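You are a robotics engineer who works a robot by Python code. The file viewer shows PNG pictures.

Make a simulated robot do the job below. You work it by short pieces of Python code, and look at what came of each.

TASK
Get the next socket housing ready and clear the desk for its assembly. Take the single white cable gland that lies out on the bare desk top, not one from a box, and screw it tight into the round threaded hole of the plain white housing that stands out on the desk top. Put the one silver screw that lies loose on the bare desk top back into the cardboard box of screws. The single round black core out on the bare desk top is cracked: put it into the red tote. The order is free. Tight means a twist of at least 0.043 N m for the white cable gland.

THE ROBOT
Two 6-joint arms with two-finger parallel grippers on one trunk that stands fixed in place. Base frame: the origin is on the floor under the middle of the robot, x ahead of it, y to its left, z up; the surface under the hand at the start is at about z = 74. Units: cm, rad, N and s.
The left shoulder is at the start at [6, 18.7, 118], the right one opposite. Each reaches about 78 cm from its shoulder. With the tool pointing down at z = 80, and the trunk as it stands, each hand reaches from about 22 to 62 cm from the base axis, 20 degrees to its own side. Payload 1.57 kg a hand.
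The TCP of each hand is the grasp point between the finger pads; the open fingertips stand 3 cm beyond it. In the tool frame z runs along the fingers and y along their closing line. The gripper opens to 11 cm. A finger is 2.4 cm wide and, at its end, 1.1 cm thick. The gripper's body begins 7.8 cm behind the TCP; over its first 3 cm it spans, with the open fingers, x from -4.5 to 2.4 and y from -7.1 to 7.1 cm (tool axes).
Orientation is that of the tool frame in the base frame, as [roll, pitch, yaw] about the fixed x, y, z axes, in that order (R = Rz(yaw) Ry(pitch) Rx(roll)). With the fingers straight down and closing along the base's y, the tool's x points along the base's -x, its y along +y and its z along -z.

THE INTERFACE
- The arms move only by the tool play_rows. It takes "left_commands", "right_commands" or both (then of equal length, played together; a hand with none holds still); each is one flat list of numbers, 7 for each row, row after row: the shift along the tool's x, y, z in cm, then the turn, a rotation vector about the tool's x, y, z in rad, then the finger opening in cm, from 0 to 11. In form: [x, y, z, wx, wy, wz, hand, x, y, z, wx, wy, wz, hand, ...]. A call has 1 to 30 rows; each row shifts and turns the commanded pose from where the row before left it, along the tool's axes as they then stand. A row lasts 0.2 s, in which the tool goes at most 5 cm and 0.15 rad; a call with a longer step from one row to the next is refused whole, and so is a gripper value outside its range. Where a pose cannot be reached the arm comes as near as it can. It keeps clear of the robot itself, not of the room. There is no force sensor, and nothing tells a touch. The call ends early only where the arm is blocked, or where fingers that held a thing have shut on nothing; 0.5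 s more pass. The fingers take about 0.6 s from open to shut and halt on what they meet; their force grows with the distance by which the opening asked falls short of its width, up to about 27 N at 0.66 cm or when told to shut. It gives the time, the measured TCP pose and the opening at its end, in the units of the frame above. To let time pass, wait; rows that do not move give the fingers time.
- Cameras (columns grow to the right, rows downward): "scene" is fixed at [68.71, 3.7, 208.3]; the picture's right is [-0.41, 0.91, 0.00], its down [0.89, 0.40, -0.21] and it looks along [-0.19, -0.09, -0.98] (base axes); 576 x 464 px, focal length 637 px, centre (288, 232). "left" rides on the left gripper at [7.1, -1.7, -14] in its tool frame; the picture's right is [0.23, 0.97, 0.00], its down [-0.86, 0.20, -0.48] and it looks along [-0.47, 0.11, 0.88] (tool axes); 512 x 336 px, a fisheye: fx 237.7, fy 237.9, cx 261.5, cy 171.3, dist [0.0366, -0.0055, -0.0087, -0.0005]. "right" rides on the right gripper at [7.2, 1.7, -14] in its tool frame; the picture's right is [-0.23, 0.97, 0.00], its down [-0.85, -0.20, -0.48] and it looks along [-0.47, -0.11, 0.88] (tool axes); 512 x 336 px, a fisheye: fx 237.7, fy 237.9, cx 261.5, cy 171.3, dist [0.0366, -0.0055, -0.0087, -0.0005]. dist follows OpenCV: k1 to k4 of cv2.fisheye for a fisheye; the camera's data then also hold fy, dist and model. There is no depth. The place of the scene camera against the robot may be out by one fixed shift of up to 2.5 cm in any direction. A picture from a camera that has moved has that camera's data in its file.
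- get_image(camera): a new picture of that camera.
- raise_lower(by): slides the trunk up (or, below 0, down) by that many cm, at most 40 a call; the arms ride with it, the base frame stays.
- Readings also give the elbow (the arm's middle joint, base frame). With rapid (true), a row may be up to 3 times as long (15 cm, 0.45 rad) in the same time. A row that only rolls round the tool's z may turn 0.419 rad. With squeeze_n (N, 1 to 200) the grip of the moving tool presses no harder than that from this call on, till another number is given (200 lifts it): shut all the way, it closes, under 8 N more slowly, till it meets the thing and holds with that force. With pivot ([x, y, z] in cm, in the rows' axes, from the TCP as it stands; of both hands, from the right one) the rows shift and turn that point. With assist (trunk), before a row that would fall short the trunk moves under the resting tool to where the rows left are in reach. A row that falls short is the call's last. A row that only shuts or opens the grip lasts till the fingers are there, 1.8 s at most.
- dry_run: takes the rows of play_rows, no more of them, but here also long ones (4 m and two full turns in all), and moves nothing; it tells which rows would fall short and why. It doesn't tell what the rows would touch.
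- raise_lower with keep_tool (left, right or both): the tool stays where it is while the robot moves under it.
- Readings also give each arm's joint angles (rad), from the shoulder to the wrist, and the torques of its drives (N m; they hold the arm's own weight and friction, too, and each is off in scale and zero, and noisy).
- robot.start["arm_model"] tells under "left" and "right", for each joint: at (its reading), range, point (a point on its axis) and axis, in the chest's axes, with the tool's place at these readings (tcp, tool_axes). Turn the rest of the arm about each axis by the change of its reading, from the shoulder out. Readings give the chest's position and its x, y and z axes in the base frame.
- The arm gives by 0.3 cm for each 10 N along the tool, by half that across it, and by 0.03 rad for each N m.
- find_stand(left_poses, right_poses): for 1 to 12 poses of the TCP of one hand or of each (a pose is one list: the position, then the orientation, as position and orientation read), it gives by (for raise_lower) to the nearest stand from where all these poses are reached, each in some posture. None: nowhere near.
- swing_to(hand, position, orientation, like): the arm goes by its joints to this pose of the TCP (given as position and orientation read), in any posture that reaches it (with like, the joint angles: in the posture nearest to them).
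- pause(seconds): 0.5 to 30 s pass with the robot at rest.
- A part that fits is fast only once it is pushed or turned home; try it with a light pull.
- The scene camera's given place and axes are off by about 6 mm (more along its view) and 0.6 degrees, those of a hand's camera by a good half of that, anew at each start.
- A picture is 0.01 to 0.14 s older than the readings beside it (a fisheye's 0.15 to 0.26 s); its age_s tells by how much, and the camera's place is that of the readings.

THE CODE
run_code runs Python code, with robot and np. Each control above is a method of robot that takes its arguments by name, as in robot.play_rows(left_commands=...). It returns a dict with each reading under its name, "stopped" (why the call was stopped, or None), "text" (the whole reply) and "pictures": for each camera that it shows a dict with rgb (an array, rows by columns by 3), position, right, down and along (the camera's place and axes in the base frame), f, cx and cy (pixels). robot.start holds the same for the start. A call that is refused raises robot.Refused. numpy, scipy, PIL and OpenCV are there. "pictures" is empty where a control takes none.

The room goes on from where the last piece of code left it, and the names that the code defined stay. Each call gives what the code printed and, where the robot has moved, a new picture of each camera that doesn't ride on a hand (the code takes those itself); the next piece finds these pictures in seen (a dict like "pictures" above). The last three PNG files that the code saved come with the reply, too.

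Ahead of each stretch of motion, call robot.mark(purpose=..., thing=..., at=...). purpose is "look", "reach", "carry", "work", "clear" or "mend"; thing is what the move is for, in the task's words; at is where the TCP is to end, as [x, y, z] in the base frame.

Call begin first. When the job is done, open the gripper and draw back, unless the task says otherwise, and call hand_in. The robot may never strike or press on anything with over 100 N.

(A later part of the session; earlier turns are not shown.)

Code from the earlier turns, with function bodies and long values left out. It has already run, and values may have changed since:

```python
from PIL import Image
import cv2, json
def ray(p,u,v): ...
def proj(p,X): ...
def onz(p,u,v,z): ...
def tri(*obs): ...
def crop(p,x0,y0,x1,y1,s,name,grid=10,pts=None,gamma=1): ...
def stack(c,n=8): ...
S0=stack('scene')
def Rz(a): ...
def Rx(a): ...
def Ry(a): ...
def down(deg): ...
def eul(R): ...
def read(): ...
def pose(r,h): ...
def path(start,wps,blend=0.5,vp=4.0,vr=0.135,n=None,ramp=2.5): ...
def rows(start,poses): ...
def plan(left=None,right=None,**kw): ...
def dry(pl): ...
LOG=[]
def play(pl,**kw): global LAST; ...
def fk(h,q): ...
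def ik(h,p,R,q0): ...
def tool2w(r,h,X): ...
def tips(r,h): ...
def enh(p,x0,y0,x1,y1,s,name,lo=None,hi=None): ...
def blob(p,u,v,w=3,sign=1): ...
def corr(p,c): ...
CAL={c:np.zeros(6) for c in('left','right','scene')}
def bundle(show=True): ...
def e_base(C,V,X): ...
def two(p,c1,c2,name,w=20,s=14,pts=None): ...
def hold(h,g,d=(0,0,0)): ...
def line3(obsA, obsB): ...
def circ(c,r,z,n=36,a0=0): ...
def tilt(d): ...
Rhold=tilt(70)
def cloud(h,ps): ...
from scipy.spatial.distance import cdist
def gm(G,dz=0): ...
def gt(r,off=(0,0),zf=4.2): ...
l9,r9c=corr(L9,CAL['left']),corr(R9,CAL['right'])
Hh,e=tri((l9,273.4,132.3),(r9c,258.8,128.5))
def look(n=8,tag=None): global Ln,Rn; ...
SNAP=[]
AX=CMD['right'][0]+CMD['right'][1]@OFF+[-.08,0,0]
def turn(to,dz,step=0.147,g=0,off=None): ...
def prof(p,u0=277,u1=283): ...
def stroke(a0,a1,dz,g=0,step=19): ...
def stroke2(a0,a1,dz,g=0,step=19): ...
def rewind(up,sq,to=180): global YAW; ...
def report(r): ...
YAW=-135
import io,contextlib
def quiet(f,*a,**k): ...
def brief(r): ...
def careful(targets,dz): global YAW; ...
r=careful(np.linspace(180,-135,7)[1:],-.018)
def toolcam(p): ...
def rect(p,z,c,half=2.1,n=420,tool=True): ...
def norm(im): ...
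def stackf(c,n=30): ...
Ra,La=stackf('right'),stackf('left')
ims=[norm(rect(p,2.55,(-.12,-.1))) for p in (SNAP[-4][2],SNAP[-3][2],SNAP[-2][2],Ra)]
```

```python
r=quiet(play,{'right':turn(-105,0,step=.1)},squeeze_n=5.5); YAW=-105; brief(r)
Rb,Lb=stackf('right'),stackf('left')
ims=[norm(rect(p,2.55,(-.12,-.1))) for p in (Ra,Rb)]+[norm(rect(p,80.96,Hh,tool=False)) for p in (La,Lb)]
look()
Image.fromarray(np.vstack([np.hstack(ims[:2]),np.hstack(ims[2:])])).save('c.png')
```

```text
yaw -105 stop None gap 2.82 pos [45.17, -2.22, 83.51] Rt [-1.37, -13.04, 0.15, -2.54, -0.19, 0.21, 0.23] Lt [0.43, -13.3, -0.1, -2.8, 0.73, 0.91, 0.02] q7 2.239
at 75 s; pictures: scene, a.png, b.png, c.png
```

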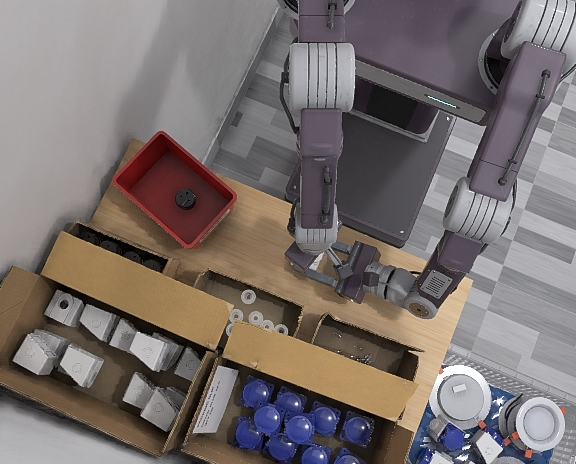

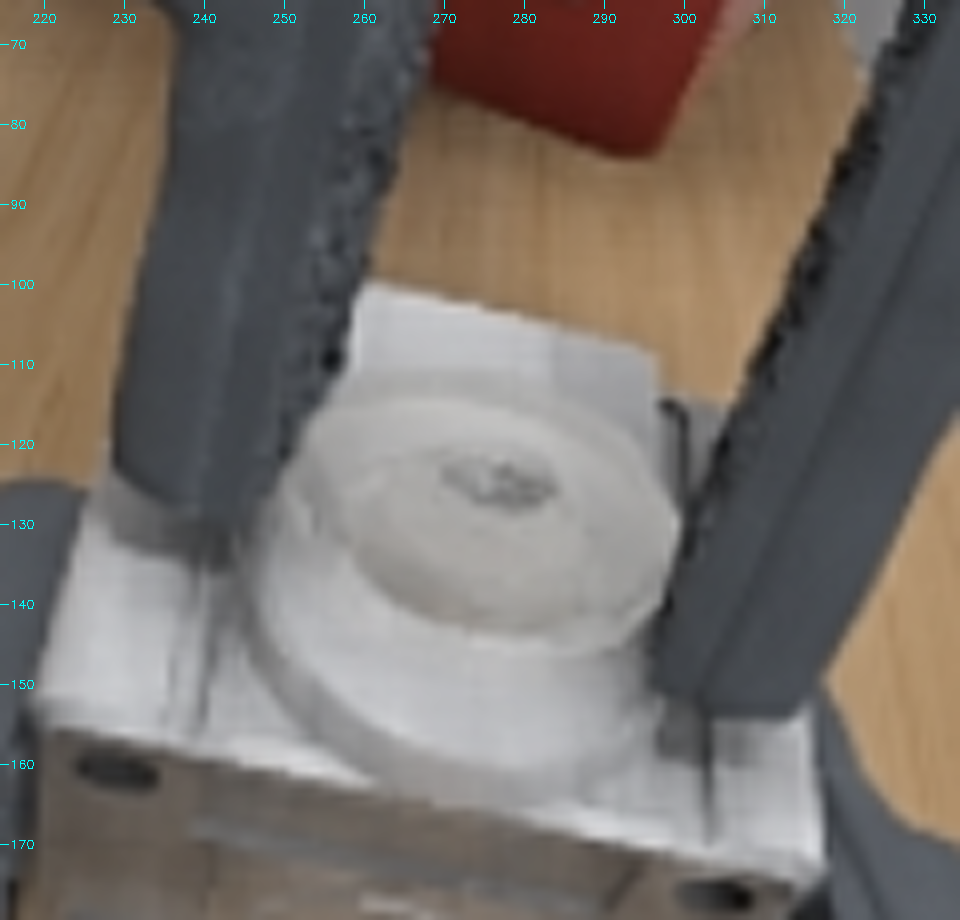

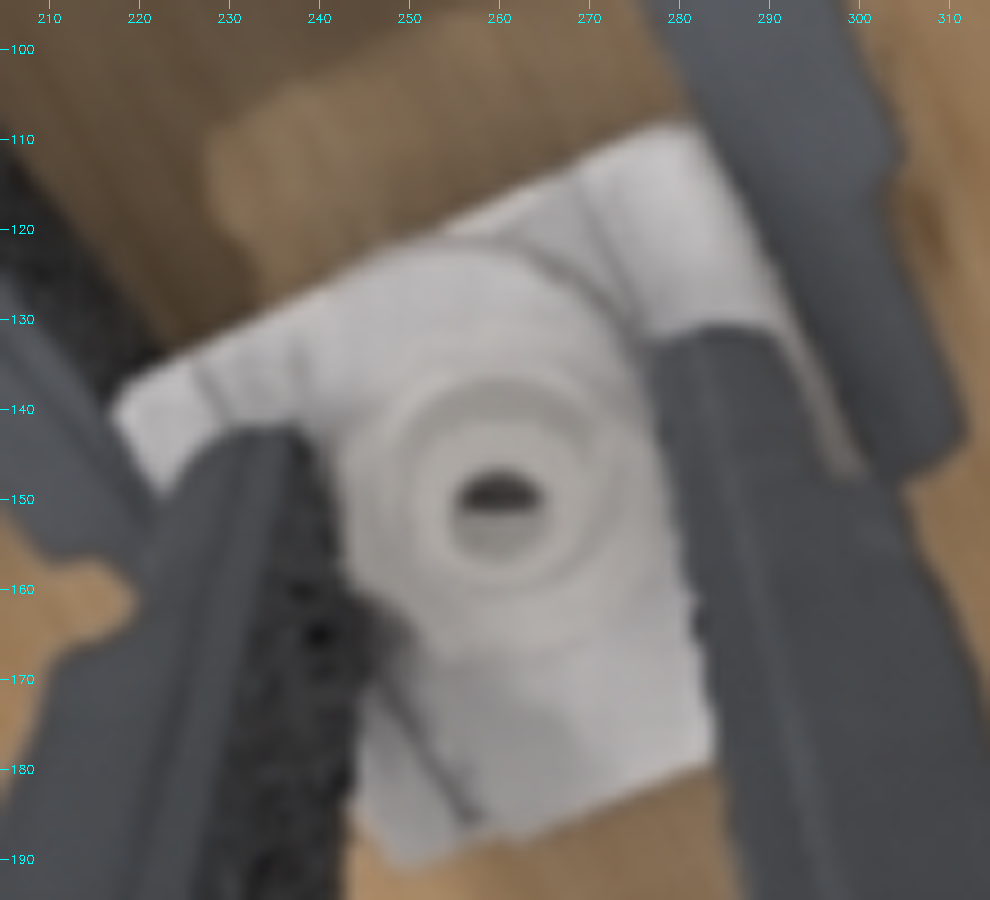

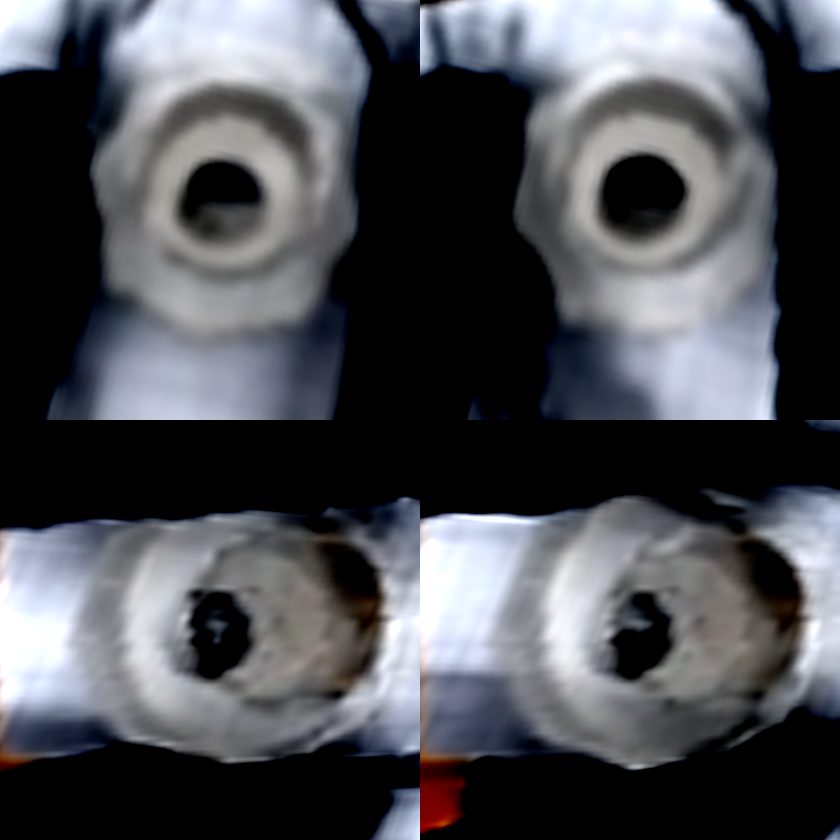

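```python
tq=[]
for a in(-108,-111,-114,-117):
    r=quiet(play,{'right':turn(a,0,step=.02)}); YAW=a; brief(r); tq.append(r['right_joint torques'][6])
print(np.mean(tq))
Rc,Lc=stackf('right'),stackf('left')
ims=[norm(rect(p,2.55,(-.12,-.1))) for p in (Ra,Rb,Rc)]+[norm(rect(p,80.96,Hh,tool=False)) for p in (La,Lb,Lc)]
Image.fromarray(np.vstack([np.hstack(ims[:3]),np.hstack(ims[3:])])).save('c.png')
```

```text
yaw -108 stop None gap 2.79 pos [45.14, -2.22, 83.55] Rt [-2.07, -13.59, 0.11, -3.05, 0.15, -0.16, 0.32] Lt [-0.12, -12.46, 0.05, -2.39, 0.83, 1.12, -0.02] q7 2.295
yaw -111 stop None gap 2.8 pos [45.17, -2.24, 83.52] Rt [-1.91, -12.83, 0.07, -3.24, 0.04, -0.26, 0.29] Lt [0.01, -12.45, -0.16, -2.45, 0.56, 1.55, 0.04] q7 2.342
yaw -114 stop None gap 2.81 pos [45.14, -2.24, 83.5] Rt [-1.52, -13.07, 0.05, -2.49, 0.03, -0.22, 0.31] Lt [-0.24, -13.04, -0.05, -2.16, 0.75, 1.26, 0.01] q7 2.4
yaw -117 stop None gap 2.85 pos [45.16, -2.23, 83.54] Rt [-1.49, -13.42, 0.12, -3.39, 0.01, -0.08, 0.31] Lt [-0.08, -12.85, 0.04, -2.21, 0.65, 1.05, 0.03] q7 2.445
0.3075
at 78 s; pictures: scene, c.png
```

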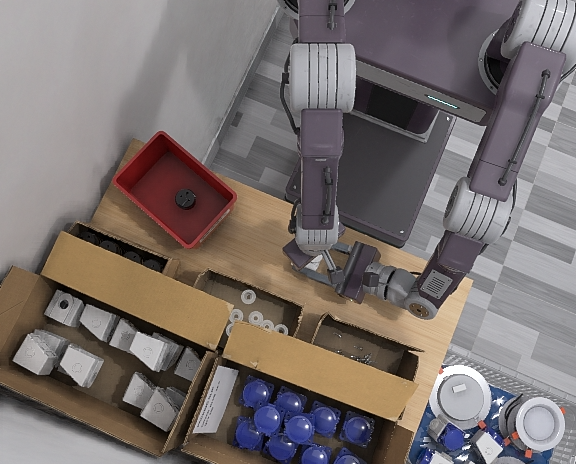

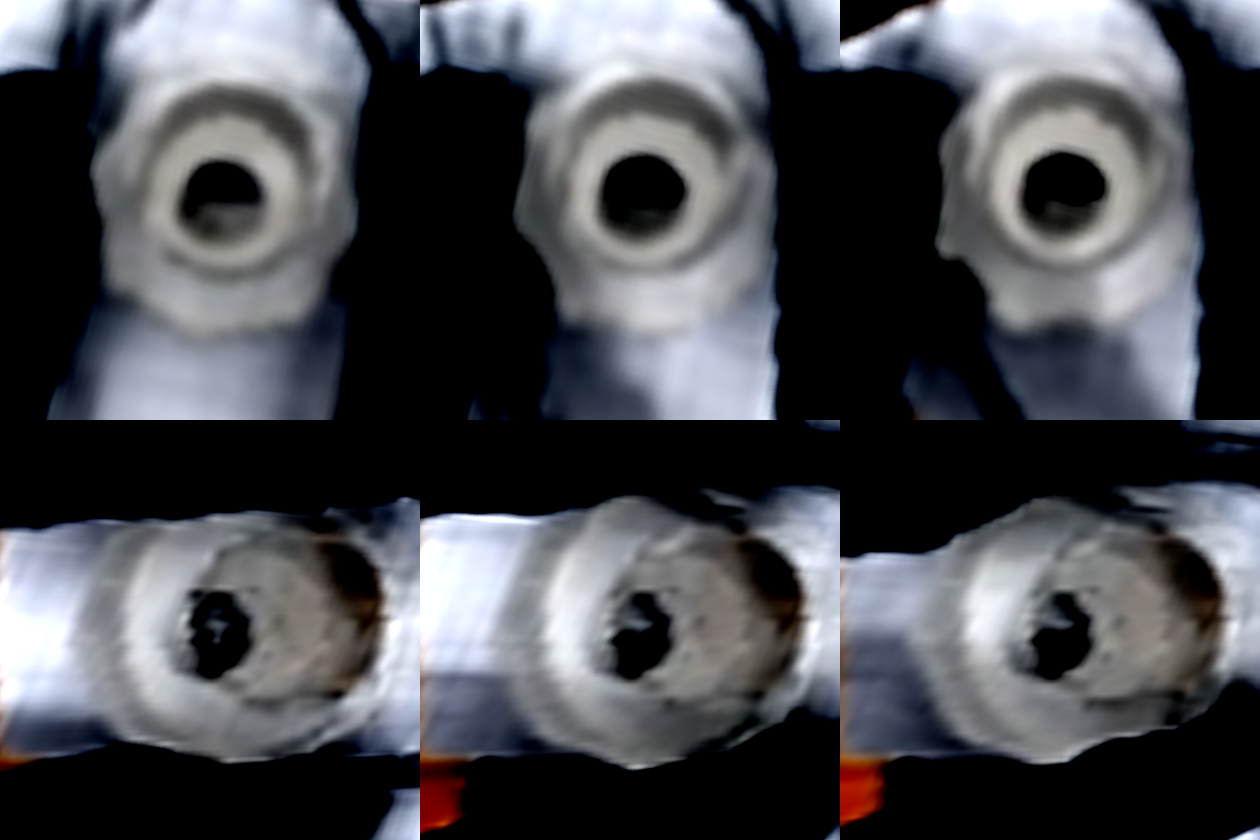

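```python
robot.mark(purpose='clear',thing='white cable gland and white housing',at=[43,-15,98])
sl,sr=hold('left',8),hold('right',5)
wl=[([45.4,8,81.2],Rhold,8),([43,17,91],tilt(45),8)]; wr=[([45.3,-2.2,91],down(-117),5),([43,-15,98],down(-85),5)]
n=max(len(path(sl,wl,vp=3.2)),len(path(sr,wr,vp=3.2)))
pl={'left':[sl]+path(sl,wl,vp=3.2,n=n),'right':[sr]+path(sr,wr,vp=3.2,n=n)}
dry(pl); d=[cdist(cloud('left',a),cloud('right',b)).min().round(1) for a,b in zip(pl['left'],pl['right'])]; print(d)
assert min(d)>=d[0]-.3
r=play(pl)
Sf=stack('scene',6); Lf=stack('left',6)
crop(Sf,100,120,460,440,3,'a.png',20); crop(Lf,0,0,512,336,2.5,'b.png',50)
a=S0['rgb'].astype(float); b=Sf['rgb'].astype(float); b*=np.median(a[300:]/(b[300:]+1))
Image.fromarray(np.clip(np.abs(a-b)*3,0,255).astype(np.uint8)).resize((1152,928)).save('c.png')
```

```text
11 rows every row is in reach
[np.float64(1.9), np.float64(2.4), np.float64(3.7), np.float64(6.0), np.float64(8.3), np.float64(11.3), np.float64(15.4), np.float64(19.7), np.float64(22.2), np.float64(23.6), np.float64(24.1)]
time: 80.9
left_position: [42.9, 16.78, 91.1]
left_orientation: [3.138, -0.787, -1.569]
left_finger_gap: 8.05
left_joint angles: [0.396, 1.031, 0.0, 1.681, 0.878, 1.014, 0.469]
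left_joint torques: [0.23, -12.31, 0.11, -2.5, 0.4, 0.88, 0.02]
left_elbow: [30.22, 29.07, 129.86]
right_position: [42.87, -14.91, 98.25]
right_orientation: [3.14, -0.001, 1.656]
right_finger_gap: 5.05
right_joint angles: [-0.099, 0.585, 0.0, 1.881, 0.0, 0.672, 1.585]
right_joint torques: [-1.95, -10.58, 0.04, -3.67, -0.12, -0.13, 0.25]
right_elbow: [24.64, -16.99, 139.92]
left joints allow a turn about the tool's z of: [3.491, -2.443]
right joints allow a turn about the tool's z of: [1.396, -4.538]
trunk travel left (down, up): [-70.8, 28.2]
chest position: [0.23, 0.05, 117.97]
chest axes: [[1.0, 0.0, -0.0018], [0.0, 1.0, -0.0005], [0.0018, 0.0005, 1.0]]
left err [-0.1  -0.22  0.1 ] [-0.0016  0.0025 -0.0007]
right err [-0.13  0.09  0.25] [ 0.0011 -0.0015 -0.0021]
at 81 s; pictures: scene, a.png, b.png, c.png
```

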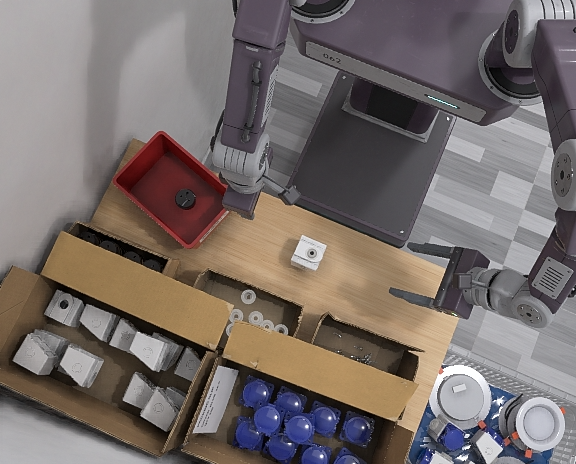

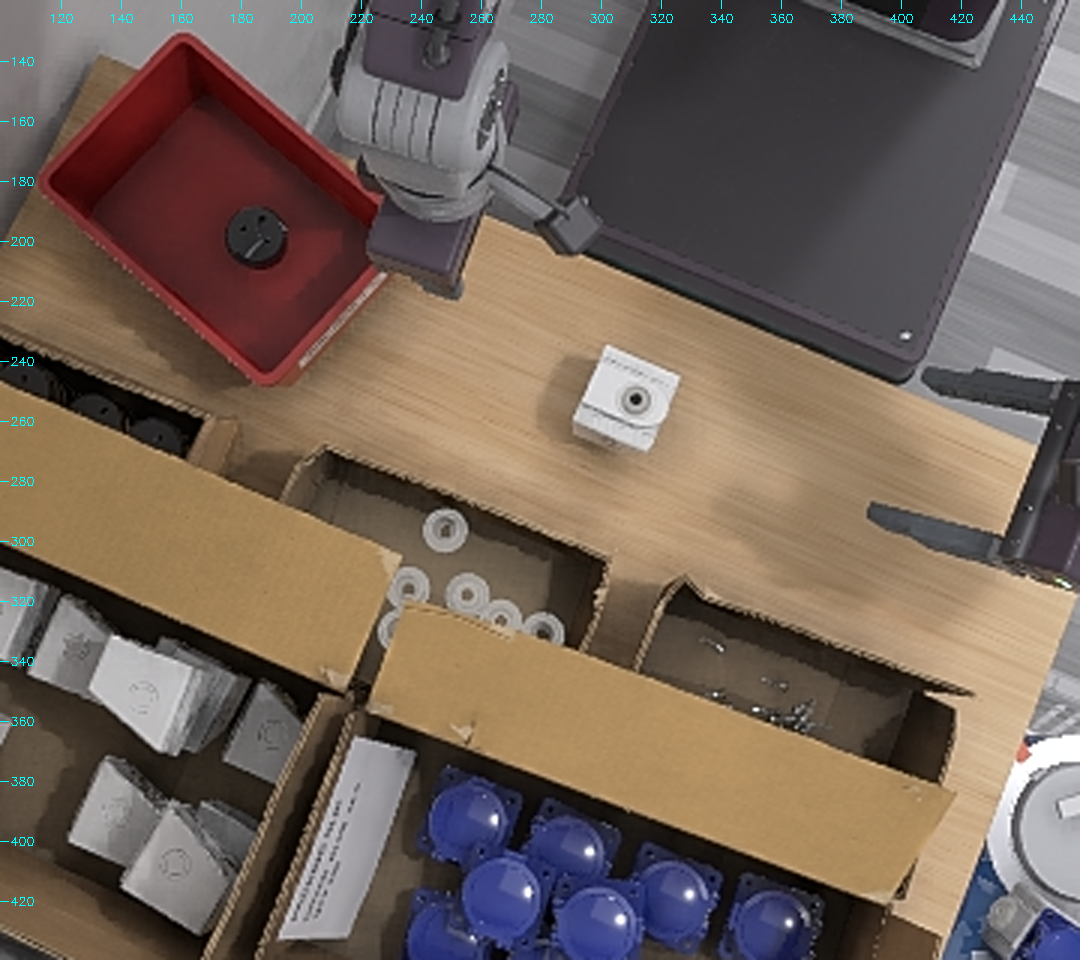

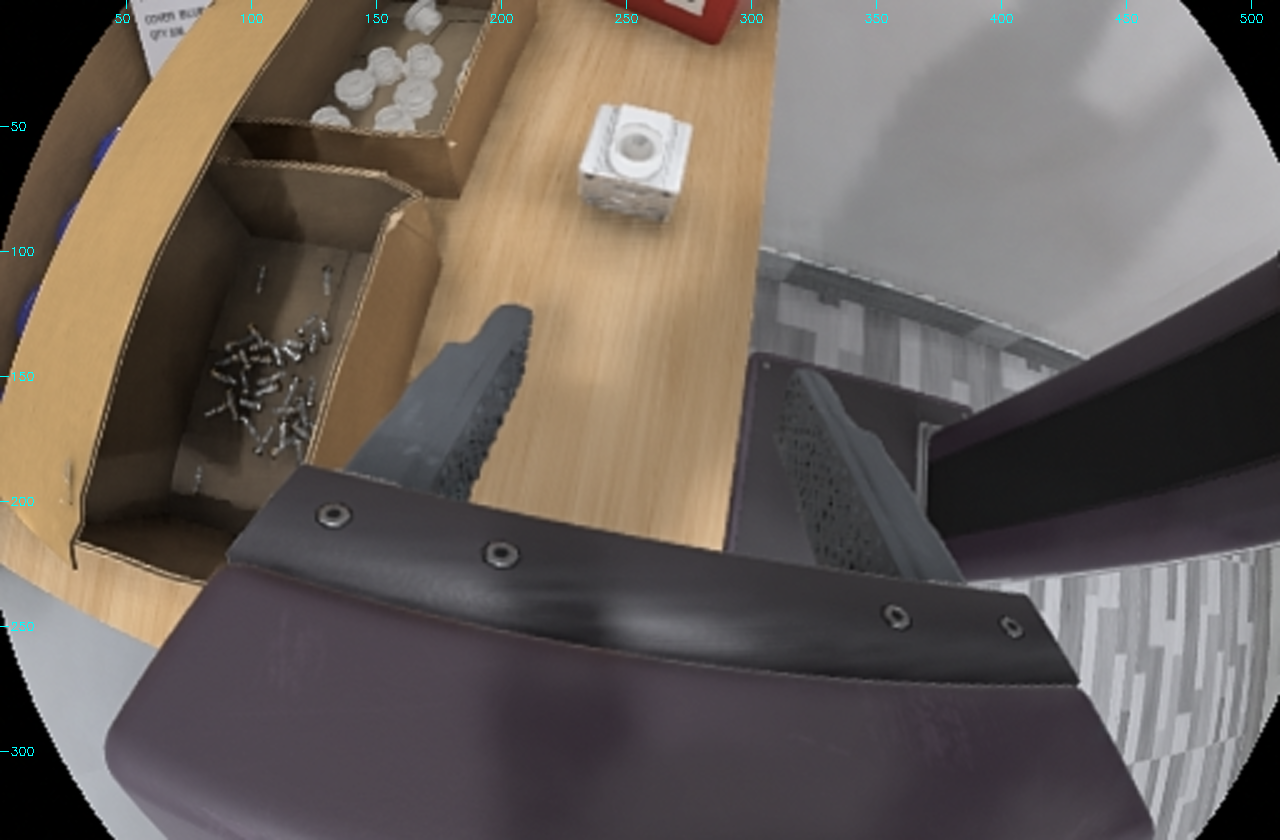

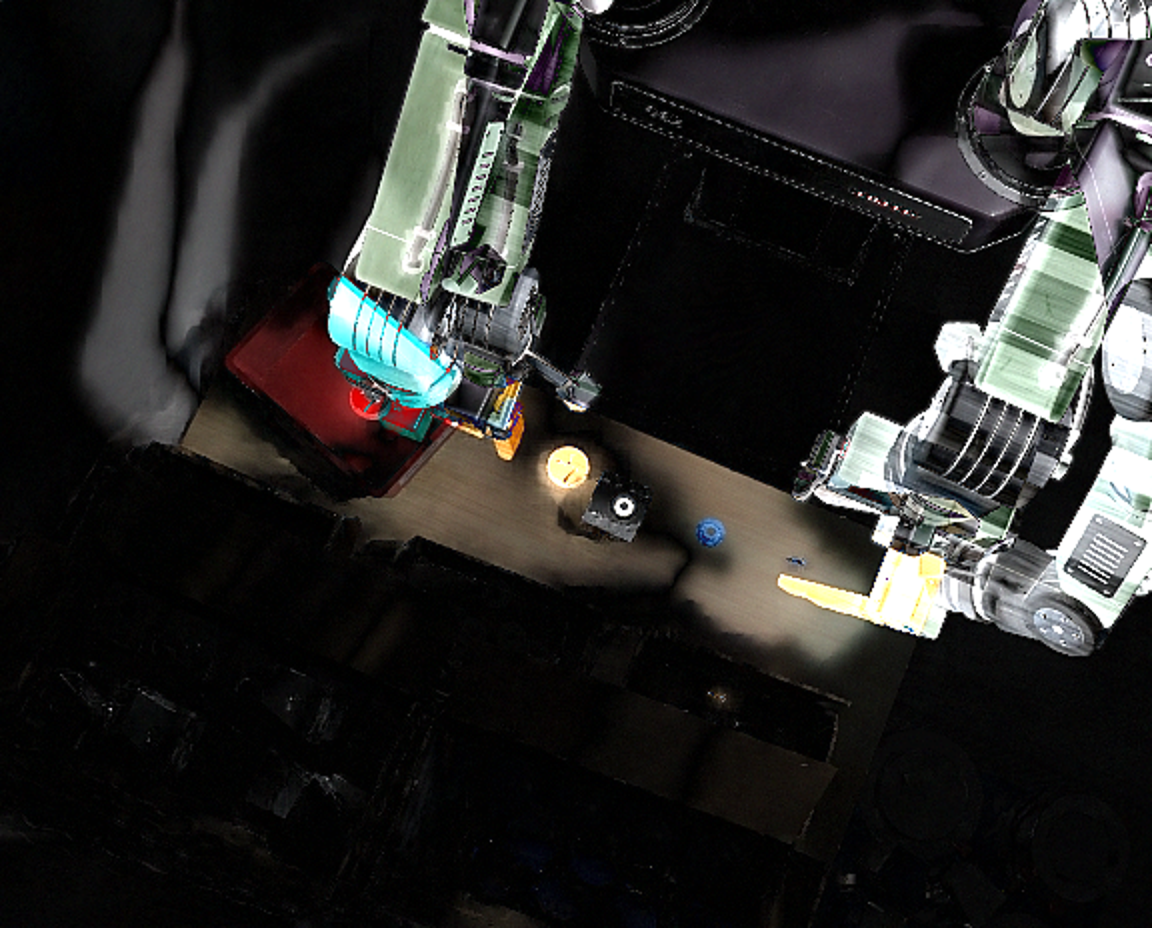

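Request:
hand_in()

```text
Handed in.
```

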